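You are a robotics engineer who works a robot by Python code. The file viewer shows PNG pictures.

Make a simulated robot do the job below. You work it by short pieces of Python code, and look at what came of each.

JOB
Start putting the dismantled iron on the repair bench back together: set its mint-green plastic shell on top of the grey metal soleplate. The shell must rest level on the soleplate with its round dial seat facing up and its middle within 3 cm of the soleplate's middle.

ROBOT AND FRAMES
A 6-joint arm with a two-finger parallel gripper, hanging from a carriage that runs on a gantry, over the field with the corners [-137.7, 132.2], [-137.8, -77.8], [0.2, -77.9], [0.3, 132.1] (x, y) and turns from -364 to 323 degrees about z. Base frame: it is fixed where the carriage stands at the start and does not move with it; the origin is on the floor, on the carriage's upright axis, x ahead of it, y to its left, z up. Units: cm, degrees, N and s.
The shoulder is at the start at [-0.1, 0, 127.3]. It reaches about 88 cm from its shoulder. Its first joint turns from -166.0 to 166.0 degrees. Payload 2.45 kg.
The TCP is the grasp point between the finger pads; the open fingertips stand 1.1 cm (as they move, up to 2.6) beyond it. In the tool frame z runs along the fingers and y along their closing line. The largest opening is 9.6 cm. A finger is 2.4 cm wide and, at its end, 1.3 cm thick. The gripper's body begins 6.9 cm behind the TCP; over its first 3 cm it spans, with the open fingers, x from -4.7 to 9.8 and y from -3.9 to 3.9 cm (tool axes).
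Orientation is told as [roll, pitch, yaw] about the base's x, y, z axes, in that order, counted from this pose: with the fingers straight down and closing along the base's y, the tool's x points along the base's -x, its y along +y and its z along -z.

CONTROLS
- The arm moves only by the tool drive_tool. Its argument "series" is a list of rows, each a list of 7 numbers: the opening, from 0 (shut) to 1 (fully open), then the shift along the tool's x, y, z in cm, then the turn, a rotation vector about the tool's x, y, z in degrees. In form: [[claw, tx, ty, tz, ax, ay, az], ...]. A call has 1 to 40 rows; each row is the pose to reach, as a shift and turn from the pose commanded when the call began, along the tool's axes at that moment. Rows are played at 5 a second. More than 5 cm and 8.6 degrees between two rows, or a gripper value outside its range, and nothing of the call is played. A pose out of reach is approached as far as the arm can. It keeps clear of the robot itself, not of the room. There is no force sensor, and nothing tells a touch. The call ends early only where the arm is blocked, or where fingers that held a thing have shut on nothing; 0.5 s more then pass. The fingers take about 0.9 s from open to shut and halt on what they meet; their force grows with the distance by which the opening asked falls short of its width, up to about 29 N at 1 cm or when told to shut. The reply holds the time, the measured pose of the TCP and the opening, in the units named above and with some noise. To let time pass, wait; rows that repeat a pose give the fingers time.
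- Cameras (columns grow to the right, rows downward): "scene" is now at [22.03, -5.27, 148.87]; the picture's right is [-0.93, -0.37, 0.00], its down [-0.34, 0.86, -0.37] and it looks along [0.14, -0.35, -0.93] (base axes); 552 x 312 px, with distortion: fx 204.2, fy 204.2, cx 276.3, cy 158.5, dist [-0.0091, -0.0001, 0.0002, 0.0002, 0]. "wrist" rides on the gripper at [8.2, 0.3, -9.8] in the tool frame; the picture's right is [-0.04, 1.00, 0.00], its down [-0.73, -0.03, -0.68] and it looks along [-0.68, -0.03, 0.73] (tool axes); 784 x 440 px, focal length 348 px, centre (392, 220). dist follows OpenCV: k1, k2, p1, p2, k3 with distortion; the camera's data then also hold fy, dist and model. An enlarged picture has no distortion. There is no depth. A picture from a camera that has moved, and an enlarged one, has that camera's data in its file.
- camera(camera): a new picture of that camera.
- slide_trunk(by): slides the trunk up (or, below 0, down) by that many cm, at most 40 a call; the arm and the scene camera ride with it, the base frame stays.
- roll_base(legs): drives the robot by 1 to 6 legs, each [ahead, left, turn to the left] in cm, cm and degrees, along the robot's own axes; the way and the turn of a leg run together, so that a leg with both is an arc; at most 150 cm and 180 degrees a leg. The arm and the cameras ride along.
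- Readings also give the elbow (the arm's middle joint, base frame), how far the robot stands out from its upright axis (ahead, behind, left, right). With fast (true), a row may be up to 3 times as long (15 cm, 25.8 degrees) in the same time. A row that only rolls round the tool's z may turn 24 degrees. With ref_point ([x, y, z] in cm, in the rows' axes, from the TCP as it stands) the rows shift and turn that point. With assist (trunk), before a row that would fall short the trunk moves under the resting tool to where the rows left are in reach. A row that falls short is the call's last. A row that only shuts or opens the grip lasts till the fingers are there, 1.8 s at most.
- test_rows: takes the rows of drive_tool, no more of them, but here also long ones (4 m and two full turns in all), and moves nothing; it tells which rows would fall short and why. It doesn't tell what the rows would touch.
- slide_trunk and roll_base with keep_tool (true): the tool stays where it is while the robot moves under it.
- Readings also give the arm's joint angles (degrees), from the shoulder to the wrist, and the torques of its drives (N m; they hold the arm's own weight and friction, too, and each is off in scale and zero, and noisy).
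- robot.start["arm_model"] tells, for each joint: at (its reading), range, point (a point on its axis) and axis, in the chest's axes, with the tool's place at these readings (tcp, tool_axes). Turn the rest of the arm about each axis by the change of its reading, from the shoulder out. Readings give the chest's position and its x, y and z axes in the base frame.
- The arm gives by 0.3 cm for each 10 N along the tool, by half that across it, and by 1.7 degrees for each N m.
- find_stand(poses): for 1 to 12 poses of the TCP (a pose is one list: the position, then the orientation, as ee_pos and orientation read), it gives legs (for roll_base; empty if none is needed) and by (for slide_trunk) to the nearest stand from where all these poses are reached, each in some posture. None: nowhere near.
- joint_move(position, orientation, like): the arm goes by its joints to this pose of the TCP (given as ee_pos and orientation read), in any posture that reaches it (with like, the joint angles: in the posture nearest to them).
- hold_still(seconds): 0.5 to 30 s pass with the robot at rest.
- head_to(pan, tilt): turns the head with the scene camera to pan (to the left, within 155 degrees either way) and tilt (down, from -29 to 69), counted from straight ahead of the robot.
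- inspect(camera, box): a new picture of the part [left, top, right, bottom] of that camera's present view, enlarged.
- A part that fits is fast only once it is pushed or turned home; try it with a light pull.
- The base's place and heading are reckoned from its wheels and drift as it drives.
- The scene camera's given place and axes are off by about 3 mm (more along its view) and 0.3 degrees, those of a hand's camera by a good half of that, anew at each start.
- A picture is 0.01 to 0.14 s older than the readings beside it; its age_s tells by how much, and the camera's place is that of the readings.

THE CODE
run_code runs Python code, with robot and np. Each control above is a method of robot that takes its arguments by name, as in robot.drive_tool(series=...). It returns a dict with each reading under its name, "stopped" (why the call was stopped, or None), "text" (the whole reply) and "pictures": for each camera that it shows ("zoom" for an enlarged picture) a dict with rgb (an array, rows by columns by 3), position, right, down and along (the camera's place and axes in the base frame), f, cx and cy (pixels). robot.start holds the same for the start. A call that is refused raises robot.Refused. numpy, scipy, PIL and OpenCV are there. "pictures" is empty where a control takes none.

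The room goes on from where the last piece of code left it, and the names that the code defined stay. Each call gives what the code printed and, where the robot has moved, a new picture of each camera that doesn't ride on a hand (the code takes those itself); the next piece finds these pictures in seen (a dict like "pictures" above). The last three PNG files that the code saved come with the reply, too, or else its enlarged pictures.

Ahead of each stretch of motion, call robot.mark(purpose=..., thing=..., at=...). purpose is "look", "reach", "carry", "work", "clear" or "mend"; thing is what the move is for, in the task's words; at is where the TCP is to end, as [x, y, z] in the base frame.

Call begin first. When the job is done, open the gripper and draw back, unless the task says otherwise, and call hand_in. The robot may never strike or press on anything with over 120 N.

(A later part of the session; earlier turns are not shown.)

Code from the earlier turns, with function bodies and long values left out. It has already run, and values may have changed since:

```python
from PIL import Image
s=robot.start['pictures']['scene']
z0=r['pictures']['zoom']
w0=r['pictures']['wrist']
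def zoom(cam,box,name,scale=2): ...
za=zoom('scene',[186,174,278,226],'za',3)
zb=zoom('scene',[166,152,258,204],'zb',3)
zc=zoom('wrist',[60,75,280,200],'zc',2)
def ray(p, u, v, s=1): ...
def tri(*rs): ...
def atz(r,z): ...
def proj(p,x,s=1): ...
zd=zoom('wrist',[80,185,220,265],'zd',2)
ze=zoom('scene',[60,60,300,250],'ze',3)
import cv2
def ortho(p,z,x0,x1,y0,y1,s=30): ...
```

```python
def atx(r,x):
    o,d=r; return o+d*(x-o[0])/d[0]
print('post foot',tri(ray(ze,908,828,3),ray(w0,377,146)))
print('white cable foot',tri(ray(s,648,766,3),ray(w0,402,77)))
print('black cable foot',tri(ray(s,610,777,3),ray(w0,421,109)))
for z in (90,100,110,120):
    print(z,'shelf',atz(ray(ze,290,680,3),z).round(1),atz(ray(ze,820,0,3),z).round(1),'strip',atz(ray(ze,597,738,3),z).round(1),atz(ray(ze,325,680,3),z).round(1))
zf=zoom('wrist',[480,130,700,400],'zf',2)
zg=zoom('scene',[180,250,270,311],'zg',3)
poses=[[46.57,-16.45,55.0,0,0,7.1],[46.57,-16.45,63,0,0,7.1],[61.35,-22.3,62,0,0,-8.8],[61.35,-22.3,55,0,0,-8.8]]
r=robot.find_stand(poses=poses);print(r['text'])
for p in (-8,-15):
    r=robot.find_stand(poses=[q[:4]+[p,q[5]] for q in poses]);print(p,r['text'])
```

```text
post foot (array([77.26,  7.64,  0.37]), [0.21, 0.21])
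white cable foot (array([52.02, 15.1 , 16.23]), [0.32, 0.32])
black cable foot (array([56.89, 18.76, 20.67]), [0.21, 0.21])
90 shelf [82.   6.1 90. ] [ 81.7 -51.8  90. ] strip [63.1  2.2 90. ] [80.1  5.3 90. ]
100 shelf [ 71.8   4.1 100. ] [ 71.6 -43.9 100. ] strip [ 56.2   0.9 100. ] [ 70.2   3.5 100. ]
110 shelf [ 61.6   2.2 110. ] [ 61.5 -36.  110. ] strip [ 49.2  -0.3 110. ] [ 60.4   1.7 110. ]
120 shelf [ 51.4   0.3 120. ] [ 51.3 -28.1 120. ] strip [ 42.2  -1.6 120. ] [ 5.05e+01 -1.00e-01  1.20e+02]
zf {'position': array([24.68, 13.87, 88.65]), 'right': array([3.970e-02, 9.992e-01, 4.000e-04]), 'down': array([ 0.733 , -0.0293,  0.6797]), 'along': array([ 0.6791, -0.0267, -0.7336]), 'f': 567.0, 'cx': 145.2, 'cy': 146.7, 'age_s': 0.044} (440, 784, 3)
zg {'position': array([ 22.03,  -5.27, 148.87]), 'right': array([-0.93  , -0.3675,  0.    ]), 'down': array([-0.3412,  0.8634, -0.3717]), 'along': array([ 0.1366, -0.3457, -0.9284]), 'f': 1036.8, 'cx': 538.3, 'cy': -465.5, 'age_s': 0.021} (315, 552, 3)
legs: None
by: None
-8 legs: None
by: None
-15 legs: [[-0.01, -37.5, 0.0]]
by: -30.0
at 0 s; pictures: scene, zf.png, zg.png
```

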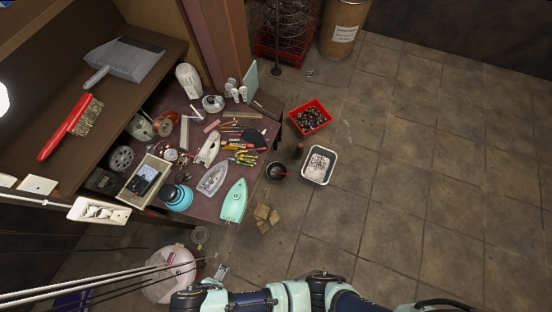

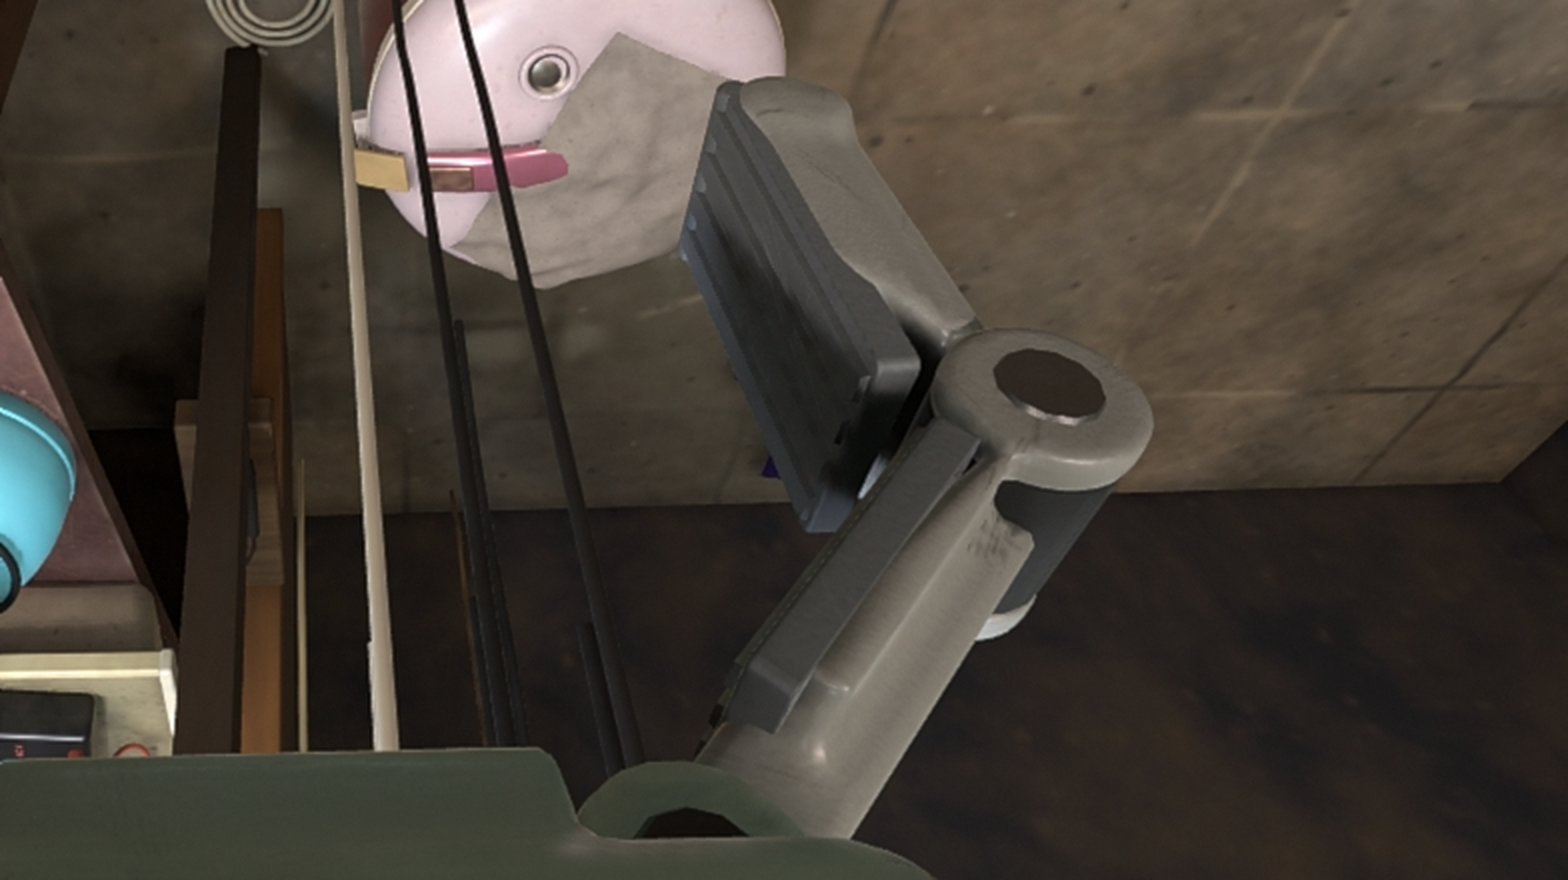

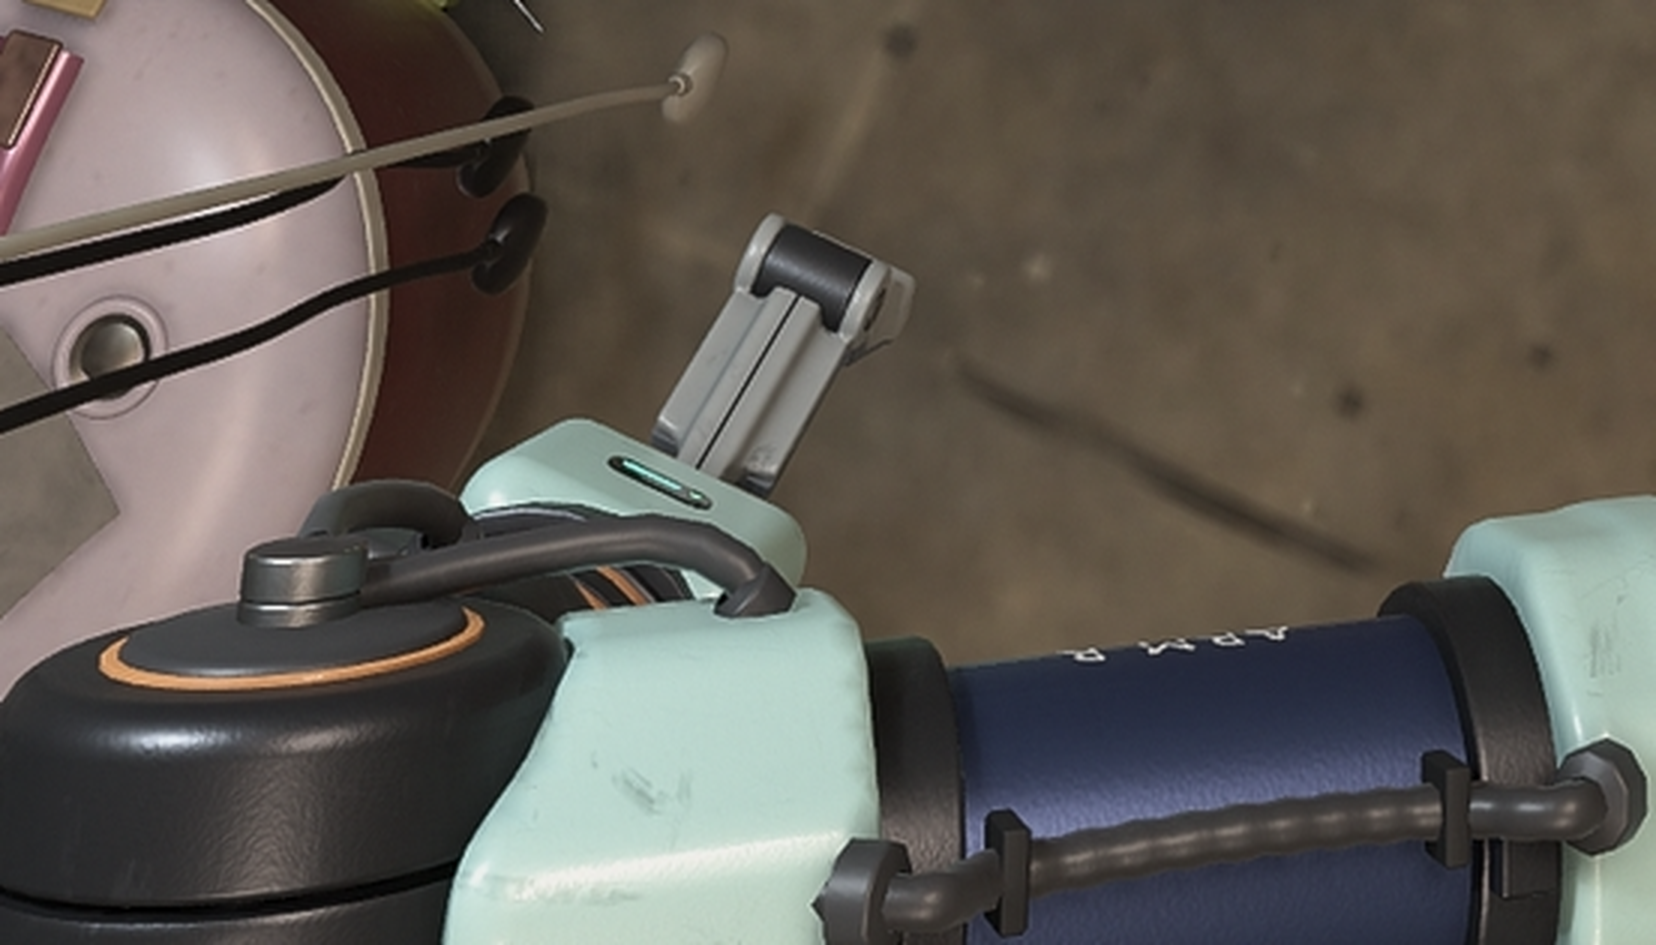

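```python
from scipy.spatial.transform import Rotation as R
from scipy.optimize import least_squares
am=robot.start['arm_model']
at=np.array(am['at']);P=np.array(am['point']);AX=np.array(am['axis']);RG=np.array(am['range'])
T0=np.diag([-1.,1,-1])
def fk(q):
    Rm=np.eye(3);t=np.zeros(3);pts=[]
    for i in range(7):
        pts.append(Rm@P[i]+t)
        if i==2: continue
        Ri=R.from_rotvec(AX[i]/np.linalg.norm(AX[i])*np.radians(q[i]-at[i])).as_matrix()
        t=t+Rm@(P[i]-Ri@P[i]);Rm=Rm@Ri
    return Rm@np.array(am['tcp'])+t,Rm@T0,np.array(pts)
def Rof(o): return R.from_euler('xyz',o,degrees=True).as_matrix()@T0
def ik(pos,o,chest,q0=None):
    Rt=Rof(o);p=np.array(pos)-chest
    def f(x):
        q=np.insert(x,2,0);a,b,_=fk(q)
        return np.r_[a-p,30*R.from_matrix(b@Rt.T).as_rotvec()]
    x0=np.delete(at if q0 is None else q0,2)
    r=least_squares(f,x0);q=np.insert(r.x,2,0)
    return q.round(1),round(float(np.abs(r.fun).max()),2),(fk(q)[2][3]+chest).round(1)
for pitch in (0,-5,-10):
  for cy,cz in [(-22,97),(-22,100),(-22,103),(-30,98),(-30,101)]:
    print('pitch',pitch,'chest',cy,cz)
    for p in [[46.57,-16.45,55.0,7.1],[46.57,-16.45,60,7.1],[61.35,-22.3,60,-8.8],[61.35,-22.3,55.3,-8.8]]:
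        print('   ',*ik(p[:3],[0,pitch,p[3]],np.array([0,cy,cz])))
# finger geometry
tcp=np.array(robot.start['ee_pos']);Rt=Rof(robot.start['orientation'])
def tool_pt(p,uv,s,axis,val,tcp,Rt):
    o,d=ray(p,*uv,s);o=Rt.T@(o-tcp);d=Rt.T@d
    return (o+d*(val-o[axis])/d[axis]).round(2)
for uv in [(722,86),(680,250),(872,378),(805,528)]: print('pad',tool_pt(zf,uv,2,1,4.8,tcp,Rt))
for uv in [(780,78),(848,103),(860,148),(975,320),(1048,385),(1150,410)]: print('side',tool_pt(zf,uv,2,0,1.1,tcp,Rt),tool_pt(zf,uv,2,0,0.6,tcp,Rt))
```

```text
pitch 0 chest -22 97
    [  -6.8   24.9    0.    92.4   -0.  -117.3   -0.3] 0.0 [ 18.1 -19.8  66.4]
    [  -6.8   28.3    0.    97.    -0.  -125.3   -0.3] 0.0 [ 19.8 -19.6  67.6]
    [   0.3   54.3    0.    47.9    0.  -102.2    8.5] 0.0 [ 30.9 -22.1  79.3]
    [  0.3  54.    0.   39.7  -0.  -93.7   8.5] 0.0 [ 30.8 -22.1  79.1]
pitch 0 chest -22 100
    [  -6.8   23.4    0.    89.    -0.  -112.4   -0.3] 0.0 [ 17.3 -19.9  69. ]
    [  -6.8   26.1    0.    94.4   -0.  -120.6   -0.3] 0.0 [ 18.7 -19.8  69.8]
    [  0.3  53.8   0.   43.2   0.  -97.    8.5] 0.0 [ 30.7 -22.1  82.1]
    [  0.3  55.5   0.   31.1   0.  -86.5   8.5] 0.0 [ 31.2 -22.1  82.9]
pitch 0 chest -22 103
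    [  -6.8   22.3    0.    85.     0.  -107.3   -0.3] 0.0 [ 16.7 -20.   71.6]
    [  -6.8   24.4    0.    91.3    0.  -115.7   -0.3] 0.0 [ 17.8 -19.9  72.3]
    [  0.3  54.4   0.   36.5   0.  -90.9   8.5] 0.0 [ 30.9 -22.1  85.3]
    [  0.3  61.5   0.   12.7  -0.  -74.    8.5] 0.16 [ 32.8 -22.2  89.3]
pitch 0 chest -30 98
    [ -16.2   26.9    0.    87.2    0.  -114.1    9.1] 0.0 [ 18.5 -24.6  68.1]
    [ -16.2   29.9    0.    92.1    0.  -122.     9.1] 0.0 [ 20.  -24.2  69.1]
    [ -7.2  55.5   0.   43.6  -0.  -99.1  16. ] 0.0 [ 31.  -26.1  81. ]
    [ -7.2  56.3   0.   33.2  -0.  -89.5  16. ] 0.0 [ 31.2 -26.1  81.4]
pitch 0 chest -30 101
    [ -16.2   25.6    0.    83.5   -0.  -109.1    9.1] 0.0 [ 17.8 -24.8  70.7]
    [ -16.2   28.     0.    89.4   -0.  -117.3    9.1] 0.0 [ 19.  -24.5  71.4]
    [ -7.2  55.6   0.   37.8   0.  -93.4  16. ] 0.0 [ 31.  -26.1  84. ]
    [ -7.2  61.3   0.   16.9  -0.  -78.2  16. ] 0.0 [ 32.6 -25.9  87.2]
pitch -5 chest -22 97
    [  -6.8   21.9    0.    97.     0.  -114.    -0.3] 0.0 [ 16.5 -20.   65.5]
    [  -6.8   25.5    0.   101.6    0.  -122.1   -0.3] 0.0 [ 18.4 -19.8  66.6]
    [  -0.    49.5    0.    57.3   -0.8 -101.9    8.6] 0.0 [ 29.3 -22.   76.8]
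    [ -0.   48.3   0.   50.8  -0.8 -94.2   8.7] 0.0 [ 28.8 -22.   76.2]
pitch -5 chest -22 100
    [  -6.8   20.3    0.    93.6    0.  -108.9   -0.3] 0.0 [ 15.6 -20.1  68.1]
    [  -6.8   23.2    0.    99.     0.  -117.3   -0.3] 0.0 [ 17.2 -19.9  68.9]
    [ -0.   48.6   0.   53.5  -0.8 -97.1   8.7] 0.0 [ 28.9 -22.   79.3]
    [ -0.   48.4   0.   45.   -0.8 -88.5   8.8] 0.0 [ 28.9 -22.   79.2]
pitch -5 chest -22 103
    [  -6.8   19.1    0.    89.7    0.  -103.8   -0.3] 0.0 [ 14.9 -20.2  70.7]
    [  -6.8   21.4    0.    96.     0.  -112.3   -0.3] 0.0 [ 16.2 -20.1  71.4]
    [ -0.   48.2   0.   48.5  -0.8 -91.8   8.7] 0.0 [ 28.8 -22.   82.1]
    [ -0.   49.6   0.   37.   -0.8 -81.7   8.9] 0.0 [ 29.3 -22.   82.8]
pitch -5 chest -30 98
    [ -16.6   23.8    0.    92.    -0.9 -110.9    9.2] 0.0 [ 16.9 -25.   67.1]
    [ -16.6   27.     0.    96.9   -0.9 -119.     9. ] 0.0 [ 18.5 -24.5  68.1]
    [ -7.7  50.4   0.   53.6  -1.4 -99.2  16.2] 0.0 [ 29.3 -26.   78.2]
    [ -7.7  49.7   0.   46.1  -1.4 -91.1  16.4] 0.0 [ 29.1 -26.1  77.9]
pitch -5 chest -30 101
    [ -16.6   22.4    0.    88.4   -0.9 -105.9    9.2] 0.0 [ 16.2 -25.2  69.7]
    [ -16.6   25.     0.    94.1   -0.9 -114.2    9.1] 0.0 [ 17.5 -24.8  70.5]
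    [ -7.7  49.8   0.   49.2  -1.4 -94.2  16.3] 0.0 [ 29.1 -26.1  80.9]
    [ -7.7  50.4   0.   39.1  -1.4 -84.8  16.5] 0.0 [ 29.3 -26.   81.3]
pitch -10 chest -22 97
    [-6.800e+00  1.890e+01  0.000e+00  1.012e+02  1.000e-01 -1.102e+02
 -3.000e-01] 0.0 [ 14.8 -20.2  64.7]
    [-6.800e+00  2.270e+01  0.000e+00  1.059e+02  1.000e-01 -1.185e+02
 -3.000e-01] 0.0 [ 16.9 -20.   65.7]
    [  -0.3   45.4    0.    64.8   -1.6 -100.3    8.7] 0.0 [ 27.8 -21.9  74.7]
    [ -0.3  43.7   0.   59.1  -1.6 -92.9   8.9] 0.0 [ 27.1 -21.9  73.9]
pitch -10 chest -22 100
    [-6.80e+00  1.72e+01  0.00e+00  9.78e+01  1.00e-01 -1.05e+02 -3.00e-01] 0.0 [ 13.9 -20.3  67.3]
    [-6.800e+00  2.030e+01  0.000e+00  1.032e+02  1.000e-01 -1.135e+02
 -3.000e-01] 0.0 [ 15.6 -20.1  68.1]
    [ -0.3  44.2   0.   61.4  -1.6 -95.7   8.8] 0.0 [ 27.3 -21.9  77.2]
    [ -0.3  43.3   0.   54.2  -1.6 -87.7   9. ] 0.0 [ 26.9 -21.9  76.7]
pitch -10 chest -22 103
    [ -6.8  15.9   0.   93.9   0.1 -99.8  -0.3] 0.0 [ 13.1 -20.4  70. ]
    [-6.800e+00  1.830e+01  0.000e+00  1.001e+02  1.000e-01 -1.085e+02
 -3.000e-01] 0.0 [ 14.5 -20.3  70.5]
    [ -0.3  43.5   0.   57.1  -1.6 -90.7   8.9] 0.0 [ 27.  -21.9  79.8]
    [ -0.3  43.6   0.   48.1  -1.6 -81.8   9.2] 0.0 [ 27.1 -21.9  79.9]
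pitch -10 chest -30 98
    [ -17.    20.8    0.    96.3   -1.8 -107.3    9.2] 0.0 [ 15.3 -25.3  66.2]
    [ -17.    24.1    0.   101.2   -1.9 -115.5    8.9] 0.0 [ 17.  -24.8  67.2]
    [ -8.2  46.2   0.   61.4  -2.9 -98.   16.4] 0.0 [ 27.8 -26.   76.1]
    [ -8.2  44.9   0.   55.   -2.9 -90.3  16.7] 0.0 [ 27.3 -26.1  75.5]
pitch -10 chest -30 101
    [ -17.    19.3    0.    92.7   -1.8 -102.2    9.4] 0.0 [ 14.5 -25.6  68.8]
    [ -17.    22.     0.    98.4   -1.8 -110.6    9.1] 0.0 [ 15.9 -25.1  69.6]
    [ -8.2  45.2   0.   57.6  -2.9 -93.2  16.6] 0.0 [ 27.4 -26.   78.6]
    [ -8.2  44.9   0.   49.4  -2.9 -84.7  17. ] 0.0 [ 27.3 -26.1  78.5]
pad [1.38 4.8  0.72]
pad [-0.95  4.8   0.73]
pad [ 1.38  4.8  -3.56]
pad [-0.63  4.8  -3.57]
side [1.1  5.66 1.27] [0.6  6.03 2.05]
side [1.1  6.23 0.73] [0.6  6.63 1.47]
side [ 1.1   6.05 -0.09] [0.6  6.45 0.58]
side [ 1.1   6.11 -2.66] [ 0.6   6.51 -2.16]
side [ 1.1   6.36 -3.43] [ 0.6   6.78 -2.99]
side [ 1.1   7.02 -3.73] [ 0.6   7.49 -3.31]
at 0 s; pictures: none, as the robot has not moved
```

```python
np.set_printoptions(suppress=True)
for pitch,cy,cz in [(-8,-26,105),(-7,-26,104.5),(-7,-28,104)]:
    print('pitch',pitch,'chest',cy,cz)
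    for p in [[46.57,-16.45,55.0,7.1],[46.57,-16.45,60,7.1],[48,-17,61,5.5],[61.35,-22.3,60,-8.8],[61.35,-22.3,55.0,-8.8]]:
        print('   ',*ik(p[:3],[0,pitch,p[3]],np.array([0,cy,cz])))
```

```text
pitch -8 chest -26 105
    [-11.9  17.6   0.   87.8  -0.7 -97.5   4.7] 0.0 [ 13.9 -23.1  72.4]
    [ -11.9   19.5    0.    94.7   -0.7 -106.2    4.6] 0.0 [ 14.9 -22.9  72.8]
    [ -11.    22.     0.    92.7   -0.8 -106.8    5.2] 0.0 [ 16.3 -22.8  73.5]
    [ -4.1  45.6   0.   49.5  -1.8 -87.4  12.9] 0.0 [ 27.8 -24.   82.8]
    [ -4.1  47.7   0.   36.1  -1.8 -76.   13.2] 0.0 [ 28.6 -24.   83.9]
pitch -7 chest -26 104.5
    [-11.9  18.4   0.   87.7  -0.6 -99.1   4.6] 0.0 [ 14.3 -23.   72.1]
    [ -11.9   20.3    0.    94.4   -0.6 -107.8    4.5] 0.0 [ 15.4 -22.8  72.6]
    [ -10.9   22.8    0.    92.4   -0.7 -108.3    5.2] 0.0 [ 16.8 -22.8  73.3]
    [ -4.   46.6   0.   48.7  -1.5 -88.5  12.8] 0.0 [ 28.1 -24.   82.8]
    [ -4.   48.7   0.   35.2  -1.6 -77.1  13.1] 0.0 [ 28.9 -24.   83.9]
pitch -7 chest -28 104
    [-14.3  19.3   0.   87.3  -0.9 -99.7   7. ] 0.0 [ 14.7 -24.2  71.8]
    [ -14.3   21.3    0.    93.9   -0.9 -108.3    6.9] 0.0 [ 15.7 -24.   72.3]
    [ -13.3   23.8    0.    92.    -1.  -108.8    7.5] 0.0 [ 17.1 -23.9  73.1]
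    [ -6.   47.    0.   48.8  -1.8 -89.   14.7] 0.0 [ 28.2 -25.1  82.5]
    [ -6.   48.9   0.   35.7  -1.8 -77.8  15. ] 0.0 [ 28.9 -25.   83.5]
at 0 s; pictures: none, as the robot has not moved
```

```python
robot.mark(purpose='reach',thing='mint-green plastic shell',at=[46.3,-16.5,55.1])
r=robot.roll_base(legs=[[0,-26,0]]);print(r['text']);last=r
w1=robot.camera(camera='wrist')['pictures']['wrist'];Image.fromarray(w1['rgb']).resize((1568,880),Image.LANCZOS).save('w1.png')
s1=robot.camera(camera='scene')['pictures']['scene']
print(proj(s1,[46.5,-16,52]),proj(s1,[61.4,-22,51]))
```

```text
time: 2.0
ee_pos: [32.91, -12.09, 78.96]
orientation: [-0.1, 0.0, 0.2]
gripper_width: 9.6
joint angles: [-22.3, 4.3, 0.0, 109.2, 0.0, -113.5, 22.3]
joint torques: [0.66, 10.41, -0.18, 5.84, 0.01, -0.06, -0.12]
elbow: [5.75, -23.34, 92.28]
trunk travel left (down, up): [-30.7, 29.5]
robot x, y, heading: [-0.12, -25.79, 0.2]
stands out: [38.0, 9.4, 20.5, 10.7]
chest position: [-0.08, -25.76, 127.26]
chest axes: [[1.0, 0.004, 0.0], [-0.004, 1.0, 0.0], [0.0, 0.0, 1.0]]
head pan, tilt: [-68.4, 68.2]
[210.89414248 252.32112457] [189.00838979 225.46314567]
at 2 s; pictures: scene, w1.png
```

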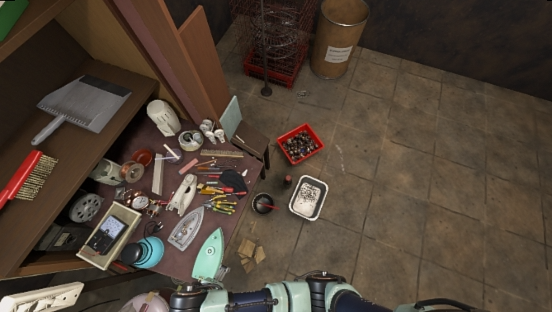

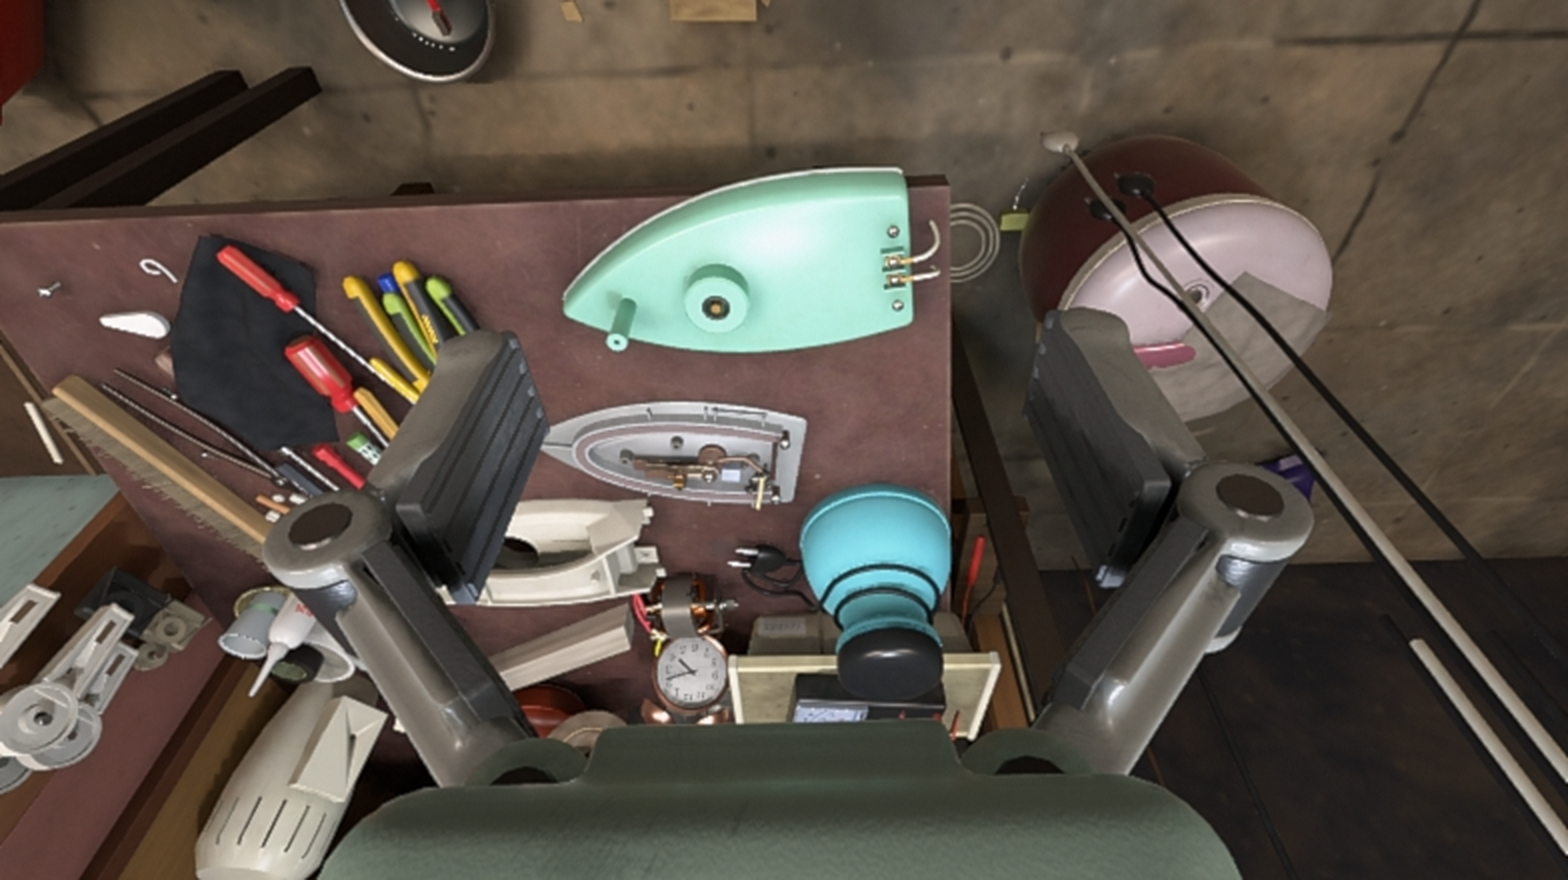

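```python
zh=zoom('wrist',[272,75,482,185],'zh',2)
zi=zoom('wrist',[265,185,415,269],'zi',2)
zj=zoom('scene',[143,199,235,251],'zj',3)
```

```text
zh {'position': array([ 24.83, -11.87,  88.66]), 'right': array([ 0.0347,  0.9994, -0.0002]), 'down': array([ 0.7344, -0.0254,  0.6783]), 'along': array([ 0.6779, -0.0237, -0.7348]), 'f': 1298.9, 'cx': 448.0, 'cy': 556.0, 'age_s': 0.027} (440, 784, 3)
zi {'position': array([ 24.83, -11.87,  88.66]), 'right': array([ 0.0347,  0.9994, -0.0002]), 'down': array([ 0.7344, -0.0254,  0.6783]), 'along': array([ 0.6779, -0.0237, -0.7348]), 'f': 1818.5, 'cx': 663.8, 'cy': 183.4, 'age_s': 0.027} (440, 784, 3)
zj {'position': array([ 22.08, -30.97, 148.87]), 'right': array([-0.9285, -0.3712,  0.    ]), 'down': array([-0.3446,  0.862 , -0.3717]), 'along': array([ 0.138 , -0.3451, -0.9284]), 'f': 1214.2, 'cx': 797.7, 'cy': -239.8, 'age_s': 0.038} (315, 552, 3)
at 2 s; pictures: zh.png, zi.png, zj.png
```

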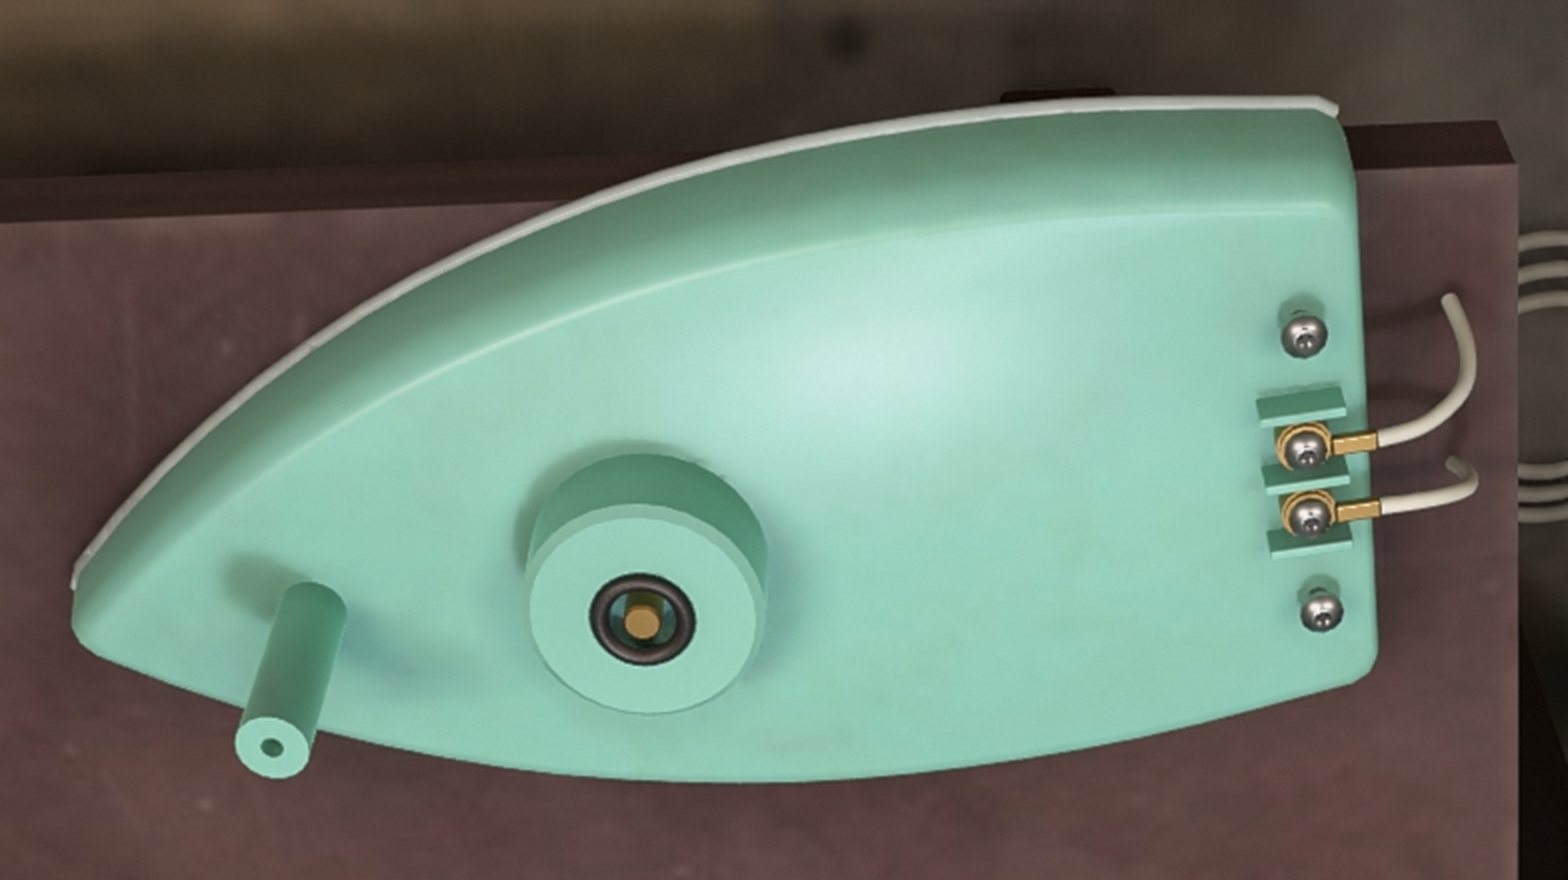

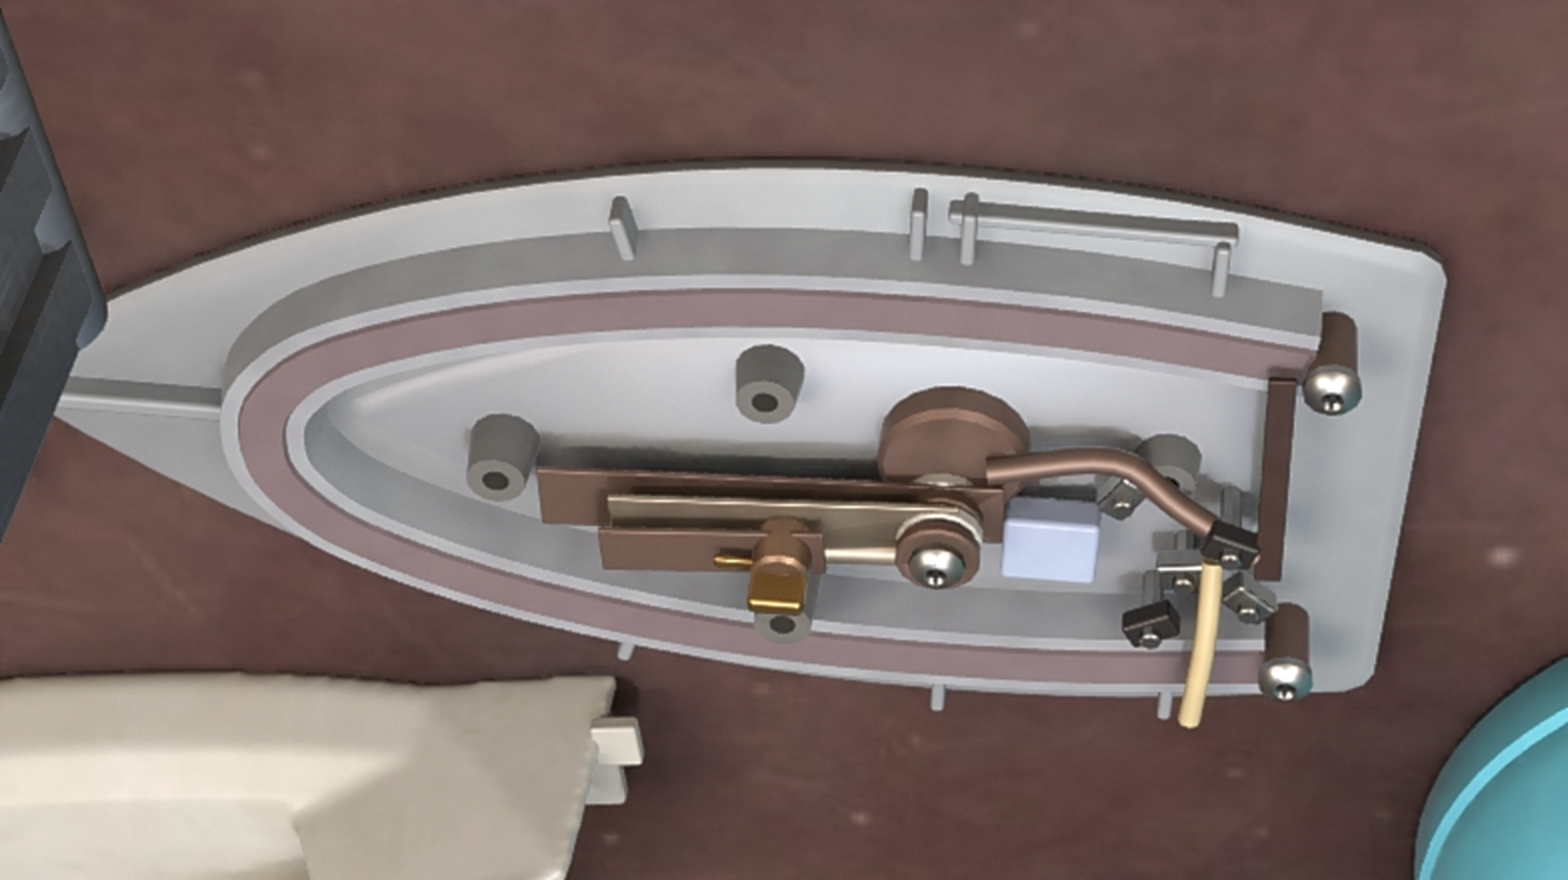

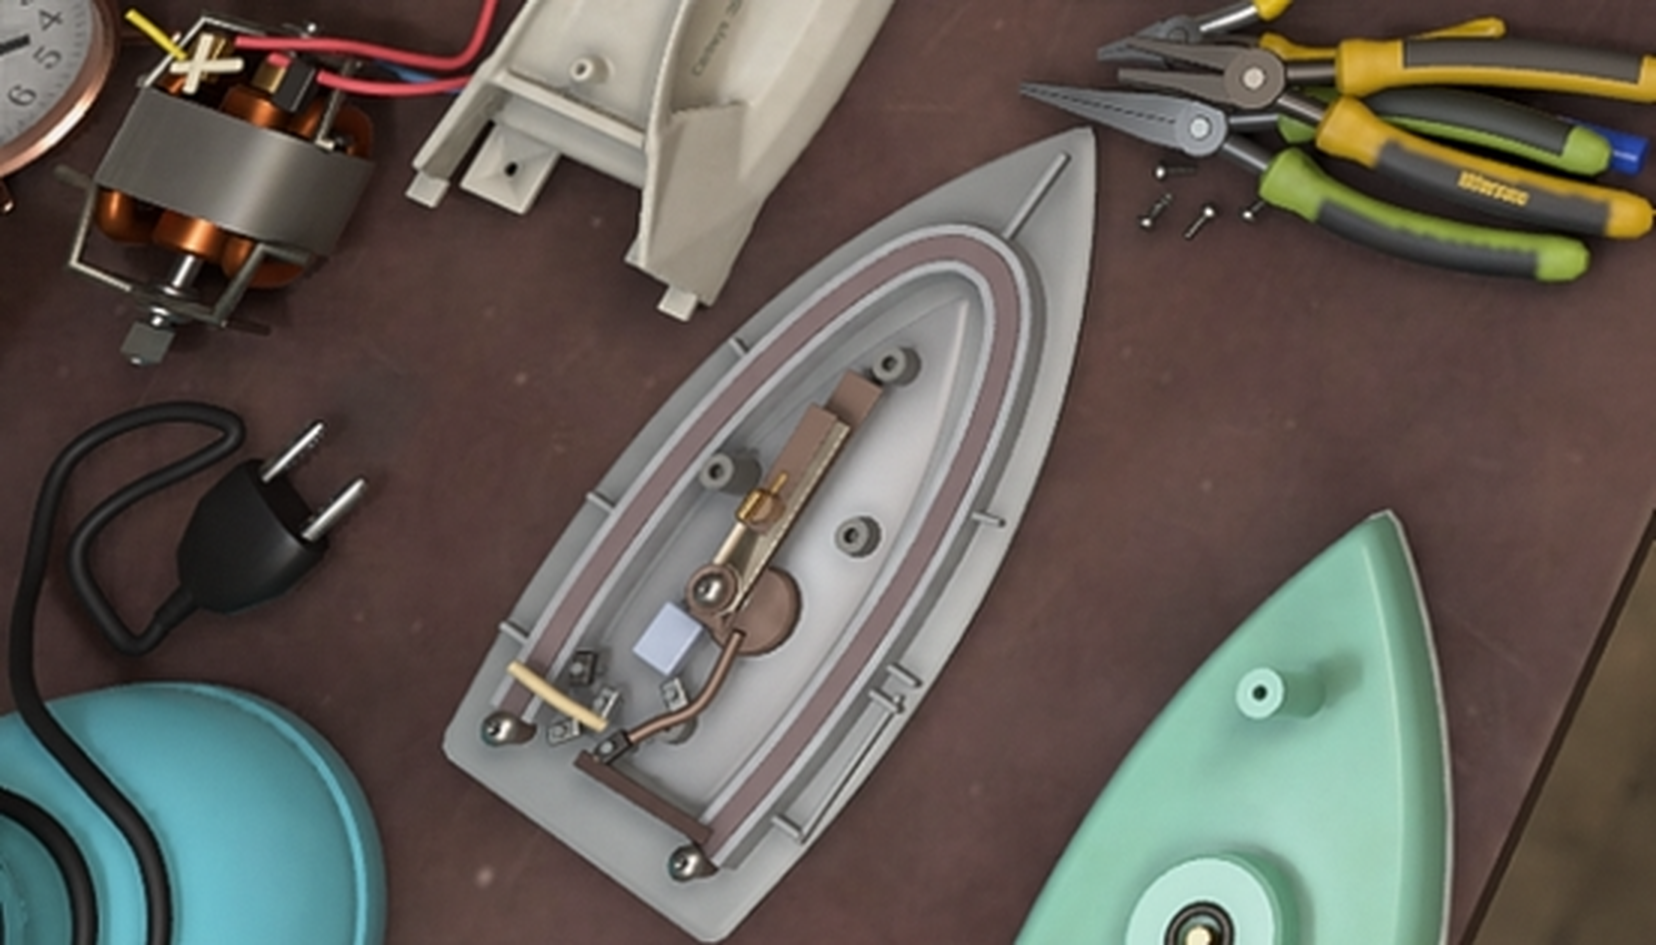

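```python
for n,a,c,h in [('dial',(897,389),(580,618),(641,621)),('post',(951,166),(204,737),(272,747)),('scrR',(863,824),(1120,358),(1304,342)),('scrL',(684,775),(1260,609),(1321,616)),('rear R bottom',(957,889),(1162,141),(1337,108))]:
    print(n,'ww',tri(ray(zc,*c,2),ray(zh,*h,2)),'all',tri(ray(za,*a,3),ray(zc,*c,2),ray(zh,*h,2)))
for n,b,j,i in [('boss1',(937,331),(890,363),(495,481)),('boss2',(909,476),(852,536),(764,402)),('boss3',(786,414),(716,471),(782,625)),('termR',(773,744),(682,863),(1332,403)),('termL',(596,632),(495,729),(1286,692)),('stack',(786,508),(706,590),(936,577)),('brass top',(822,433),(750,505),(775,606)),('yellow end',(608,577),(511,666),(1189,722)),('black',(702,646),(610,747),(1229,557)),('rearR',(795,826),(712,944),(1440,260)),('rearL',(541,662),(444,750),(1369,686))]:
    print(n,tri(ray(zb,*b,3),ray(zj,*j,3),ray(zi,*i,2)))
print('boss1 ww',tri(ray(zd,738,567,2),ray(zi,495,481,2)),'boss2 ww',tri(ray(zd,990,485,2),ray(zi,764,402,2)))
print('tip',atz(ray(zj,1087,127,3),50.3))
print('shelf corner',tri(ray(s,206,589,3),ray(s1,10,277)))
```

```text
dial ww (array([ 46.38, -16.58,  53.97]), [0.02, 0.02]) all (array([ 46.58, -16.55,  53.86]), [0.3, 0.17, 0.15])
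post ww (array([ 47.07, -22.09,  56.08]), [0.02, 0.02]) all (array([ 47.26, -22.07,  55.99]), [0.29, 0.16, 0.14])
scrR ww (array([42.72, -6.47, 52.71]), [0.0, 0.0]) all (array([42.9 , -6.41, 52.59]), [0.29, 0.18, 0.12])
scrL ww (array([47.47, -5.86, 52.68]), [0.03, 0.03]) all (array([47.7 , -5.81, 52.51]), [0.27, 0.17, 0.13])
rear R bottom ww (array([40.32, -5.85, 50.06]), [0.01, 0.01]) all (array([40.51, -5.81, 49.91]), [0.27, 0.16, 0.13])
boss1 (array([ 61.48, -25.05,  51.06]), [0.09, 0.12, 0.22])
boss2 (array([ 60.32, -21.  ,  50.77]), [0.07, 0.15, 0.22])
boss3 (array([ 63.99, -21.17,  51.68]), [0.05, 0.15, 0.19])
termR (array([ 60.04, -12.89,  51.34]), [0.02, 0.15, 0.17])
termL (array([ 65.96, -13.81,  51.42]), [0.01, 0.14, 0.15])
stack (array([ 62.47, -18.69,  52.23]), [0.03, 0.15, 0.17])
brass top (array([ 62.26, -20.88,  52.92]), [0.09, 0.11, 0.19])
yellow end (array([ 66.27, -15.27,  51.72]), [0.04, 0.14, 0.17])
black (array([ 63.12, -14.52,  51.34]), [0.03, 0.16, 0.16])
rearR (array([ 59.12, -11.26,  49.42]), [0.04, 0.19, 0.22])
rearL (array([ 67.64, -12.62,  49.81]), [0.05, 0.13, 0.11])
boss1 ww (array([ 61.  , -25.09,  51.45]), [0.03, 0.03]) boss2 ww (array([ 59.81, -21.08,  51.21]), [0.03, 0.03])
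tip [ 60.08349985 -32.12026731  50.3       ]
shelf corner (array([91.54,  7.51, 80.37]), [0.47, 0.47])
at 2 s; pictures: none, as the robot has not moved
```

```python
def pose(r): return np.array(r['ee_pos'],float),Rof(r['orientation'])
def rows_from(p0,R0,pts):
    return [[float(g),*map(float,R0.T@(np.array(p)-p0)),*map(float,R.from_matrix(R0.T@Rm).as_rotvec(degrees=True))] for g,p,Rm in pts]
def line(p0,R0,p1,R1,g0,g1,n):
    rv=R.from_matrix(R1@R0.T).as_rotvec();out=[]
    for i in range(1,n+1):
        t=i/n;t=t*t*(3-2*t)
        out.append((g0+(g1-g0)*t,p0+(np.array(p1)-p0)*t,R.from_rotvec(rv*t).as_matrix()@R0))
    return out
p0,R0=pose(last)
Rg=Rof([0,-7,7.1])
rows=rows_from(p0,R0,line(p0,R0,[46.2,-16.6,81.9],Rg,1,0.57,8))
t=robot.test_rows(series=rows);print(t['text'])
r=robot.drive_tool(series=rows);print(r['text']);last=r
w2=robot.camera(camera='wrist')['pictures']['wrist']
u,v=proj(w2,[46.4,-16.6,53.9]);print(u,v)
zk=zoom('wrist',[int(u-110),max(0,int(v-70)),int(u+140),max(0,int(v-70))+140],'zk',2)
print(proj(zk,[46.38,-16.58,53.97],2))
```

```text
every row is in reach
time: 4.1
ee_pos: [46.11, -16.65, 81.72]
orientation: [0.1, -6.7, 7.2]
gripper_width: 5.61
joint angles: [-11.2, 19.3, 0.0, 94.0, -0.4, -106.6, 4.0]
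joint torques: [0.42, 14.85, -0.12, 6.73, -0.07, 0.27, -0.13]
elbow: [14.73, -22.88, 95.11]
joints allow a turn about the tool's z of: [160.0, -170.0]
trunk travel left (down, up): [-30.7, 29.5]
robot x, y, heading: [0.13, -26.04, 0.3]
stands out: [50.1, 9.4, 13.8, 10.7]
chest position: [-0.13, -25.9, 127.26]
chest axes: [[1.0, 0.004, -0.0001], [-0.004, 1.0, 0.0], [0.0001, 0.0, 1.0]]
head pan, tilt: [-68.4, 68.2]
390.5487089813124 -22.287977124902596
zk {'position': array([ 36.91, -17.56,  90.49]), 'right': array([-0.0878,  0.9961,  0.0069]), 'down': array([0.648 , 0.0519, 0.76  ]), 'along': array([ 0.7566,  0.0712, -0.6499]), 'f': 1091.1, 'cx': 351.2, 'cy': 689.9, 'age_s': 0.034} (440, 784, 3)
[ 695.34093336 -139.44599321]
at 4 s; pictures: scene, zk.png
```

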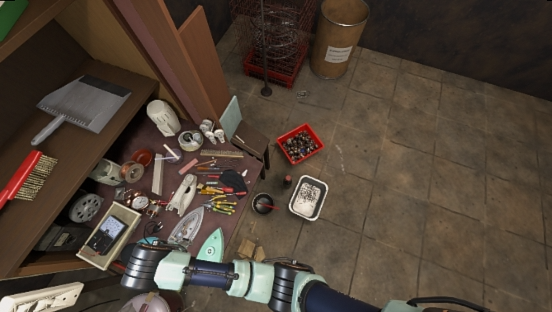

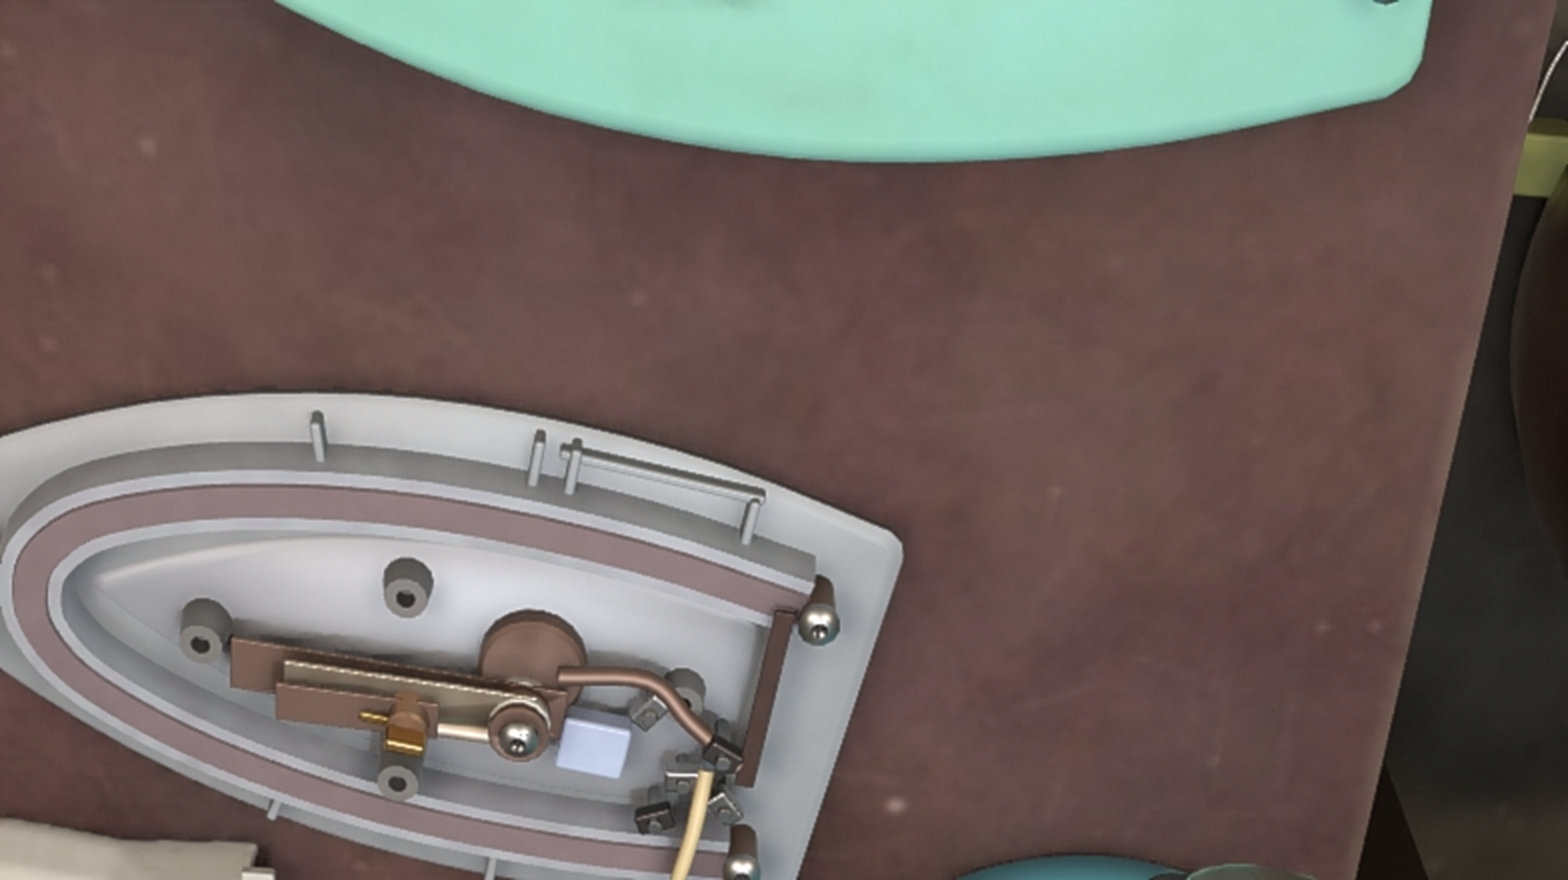

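```python
r=robot.slide_trunk(by=-22.3);print(r['text']);last=r
w3=robot.camera(camera='wrist')['pictures']['wrist'];Image.fromarray(w3['rgb']).resize((1568,880),Image.LANCZOS).save('w3.png')
u,v=proj(w3,[46.4,-16.6,53.9]);print(u,v)
zl=zoom('wrist',[230,60,550,240],'zl',2)
print(proj(zl,[46.38,-16.58,53.97],2),proj(zl,[47.07,-22.09,56.08],2))
```

```text
time: 7.3
ee_pos: [46.17, -16.73, 59.54]
orientation: [0.1, -6.8, 7.2]
gripper_width: 5.61
joint angles: [-11.2, 19.3, 0.0, 94.1, -0.4, -106.6, 4.1]
joint torques: [0.85, 14.36, -0.45, 6.18, -0.03, 0.28, -0.14]
elbow: [14.81, -22.75, 72.87]
trunk travel left (down, up): [-8.4, 51.8]
robot x, y, heading: [0.14, -26.04, 0.3]
stands out: [50.1, 9.4, 13.9, 10.7]
chest position: [-0.06, -25.78, 105.03]
chest axes: [[1.0, 0.004, 0.0], [-0.004, 1.0, 0.0], [0.0, 0.0, 1.0]]
head pan, tilt: [-68.4, 68.2]
391.90629342591245 117.50584096519475
zl {'position': array([ 37.  , -17.48,  68.36]), 'right': array([-0.0859,  0.9963,  0.0051]), 'down': array([0.6466, 0.0518, 0.761 ]), 'along': array([ 0.758 ,  0.0687, -0.6487]), 'f': 850.5, 'cx': 396.9, 'cy': 391.1, 'age_s': 0.028} (440, 784, 3)
[796.1073816  284.03806803] [179.83367644 440.70374431]
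at 7 s; pictures: scene, w3.png, zl.png
```

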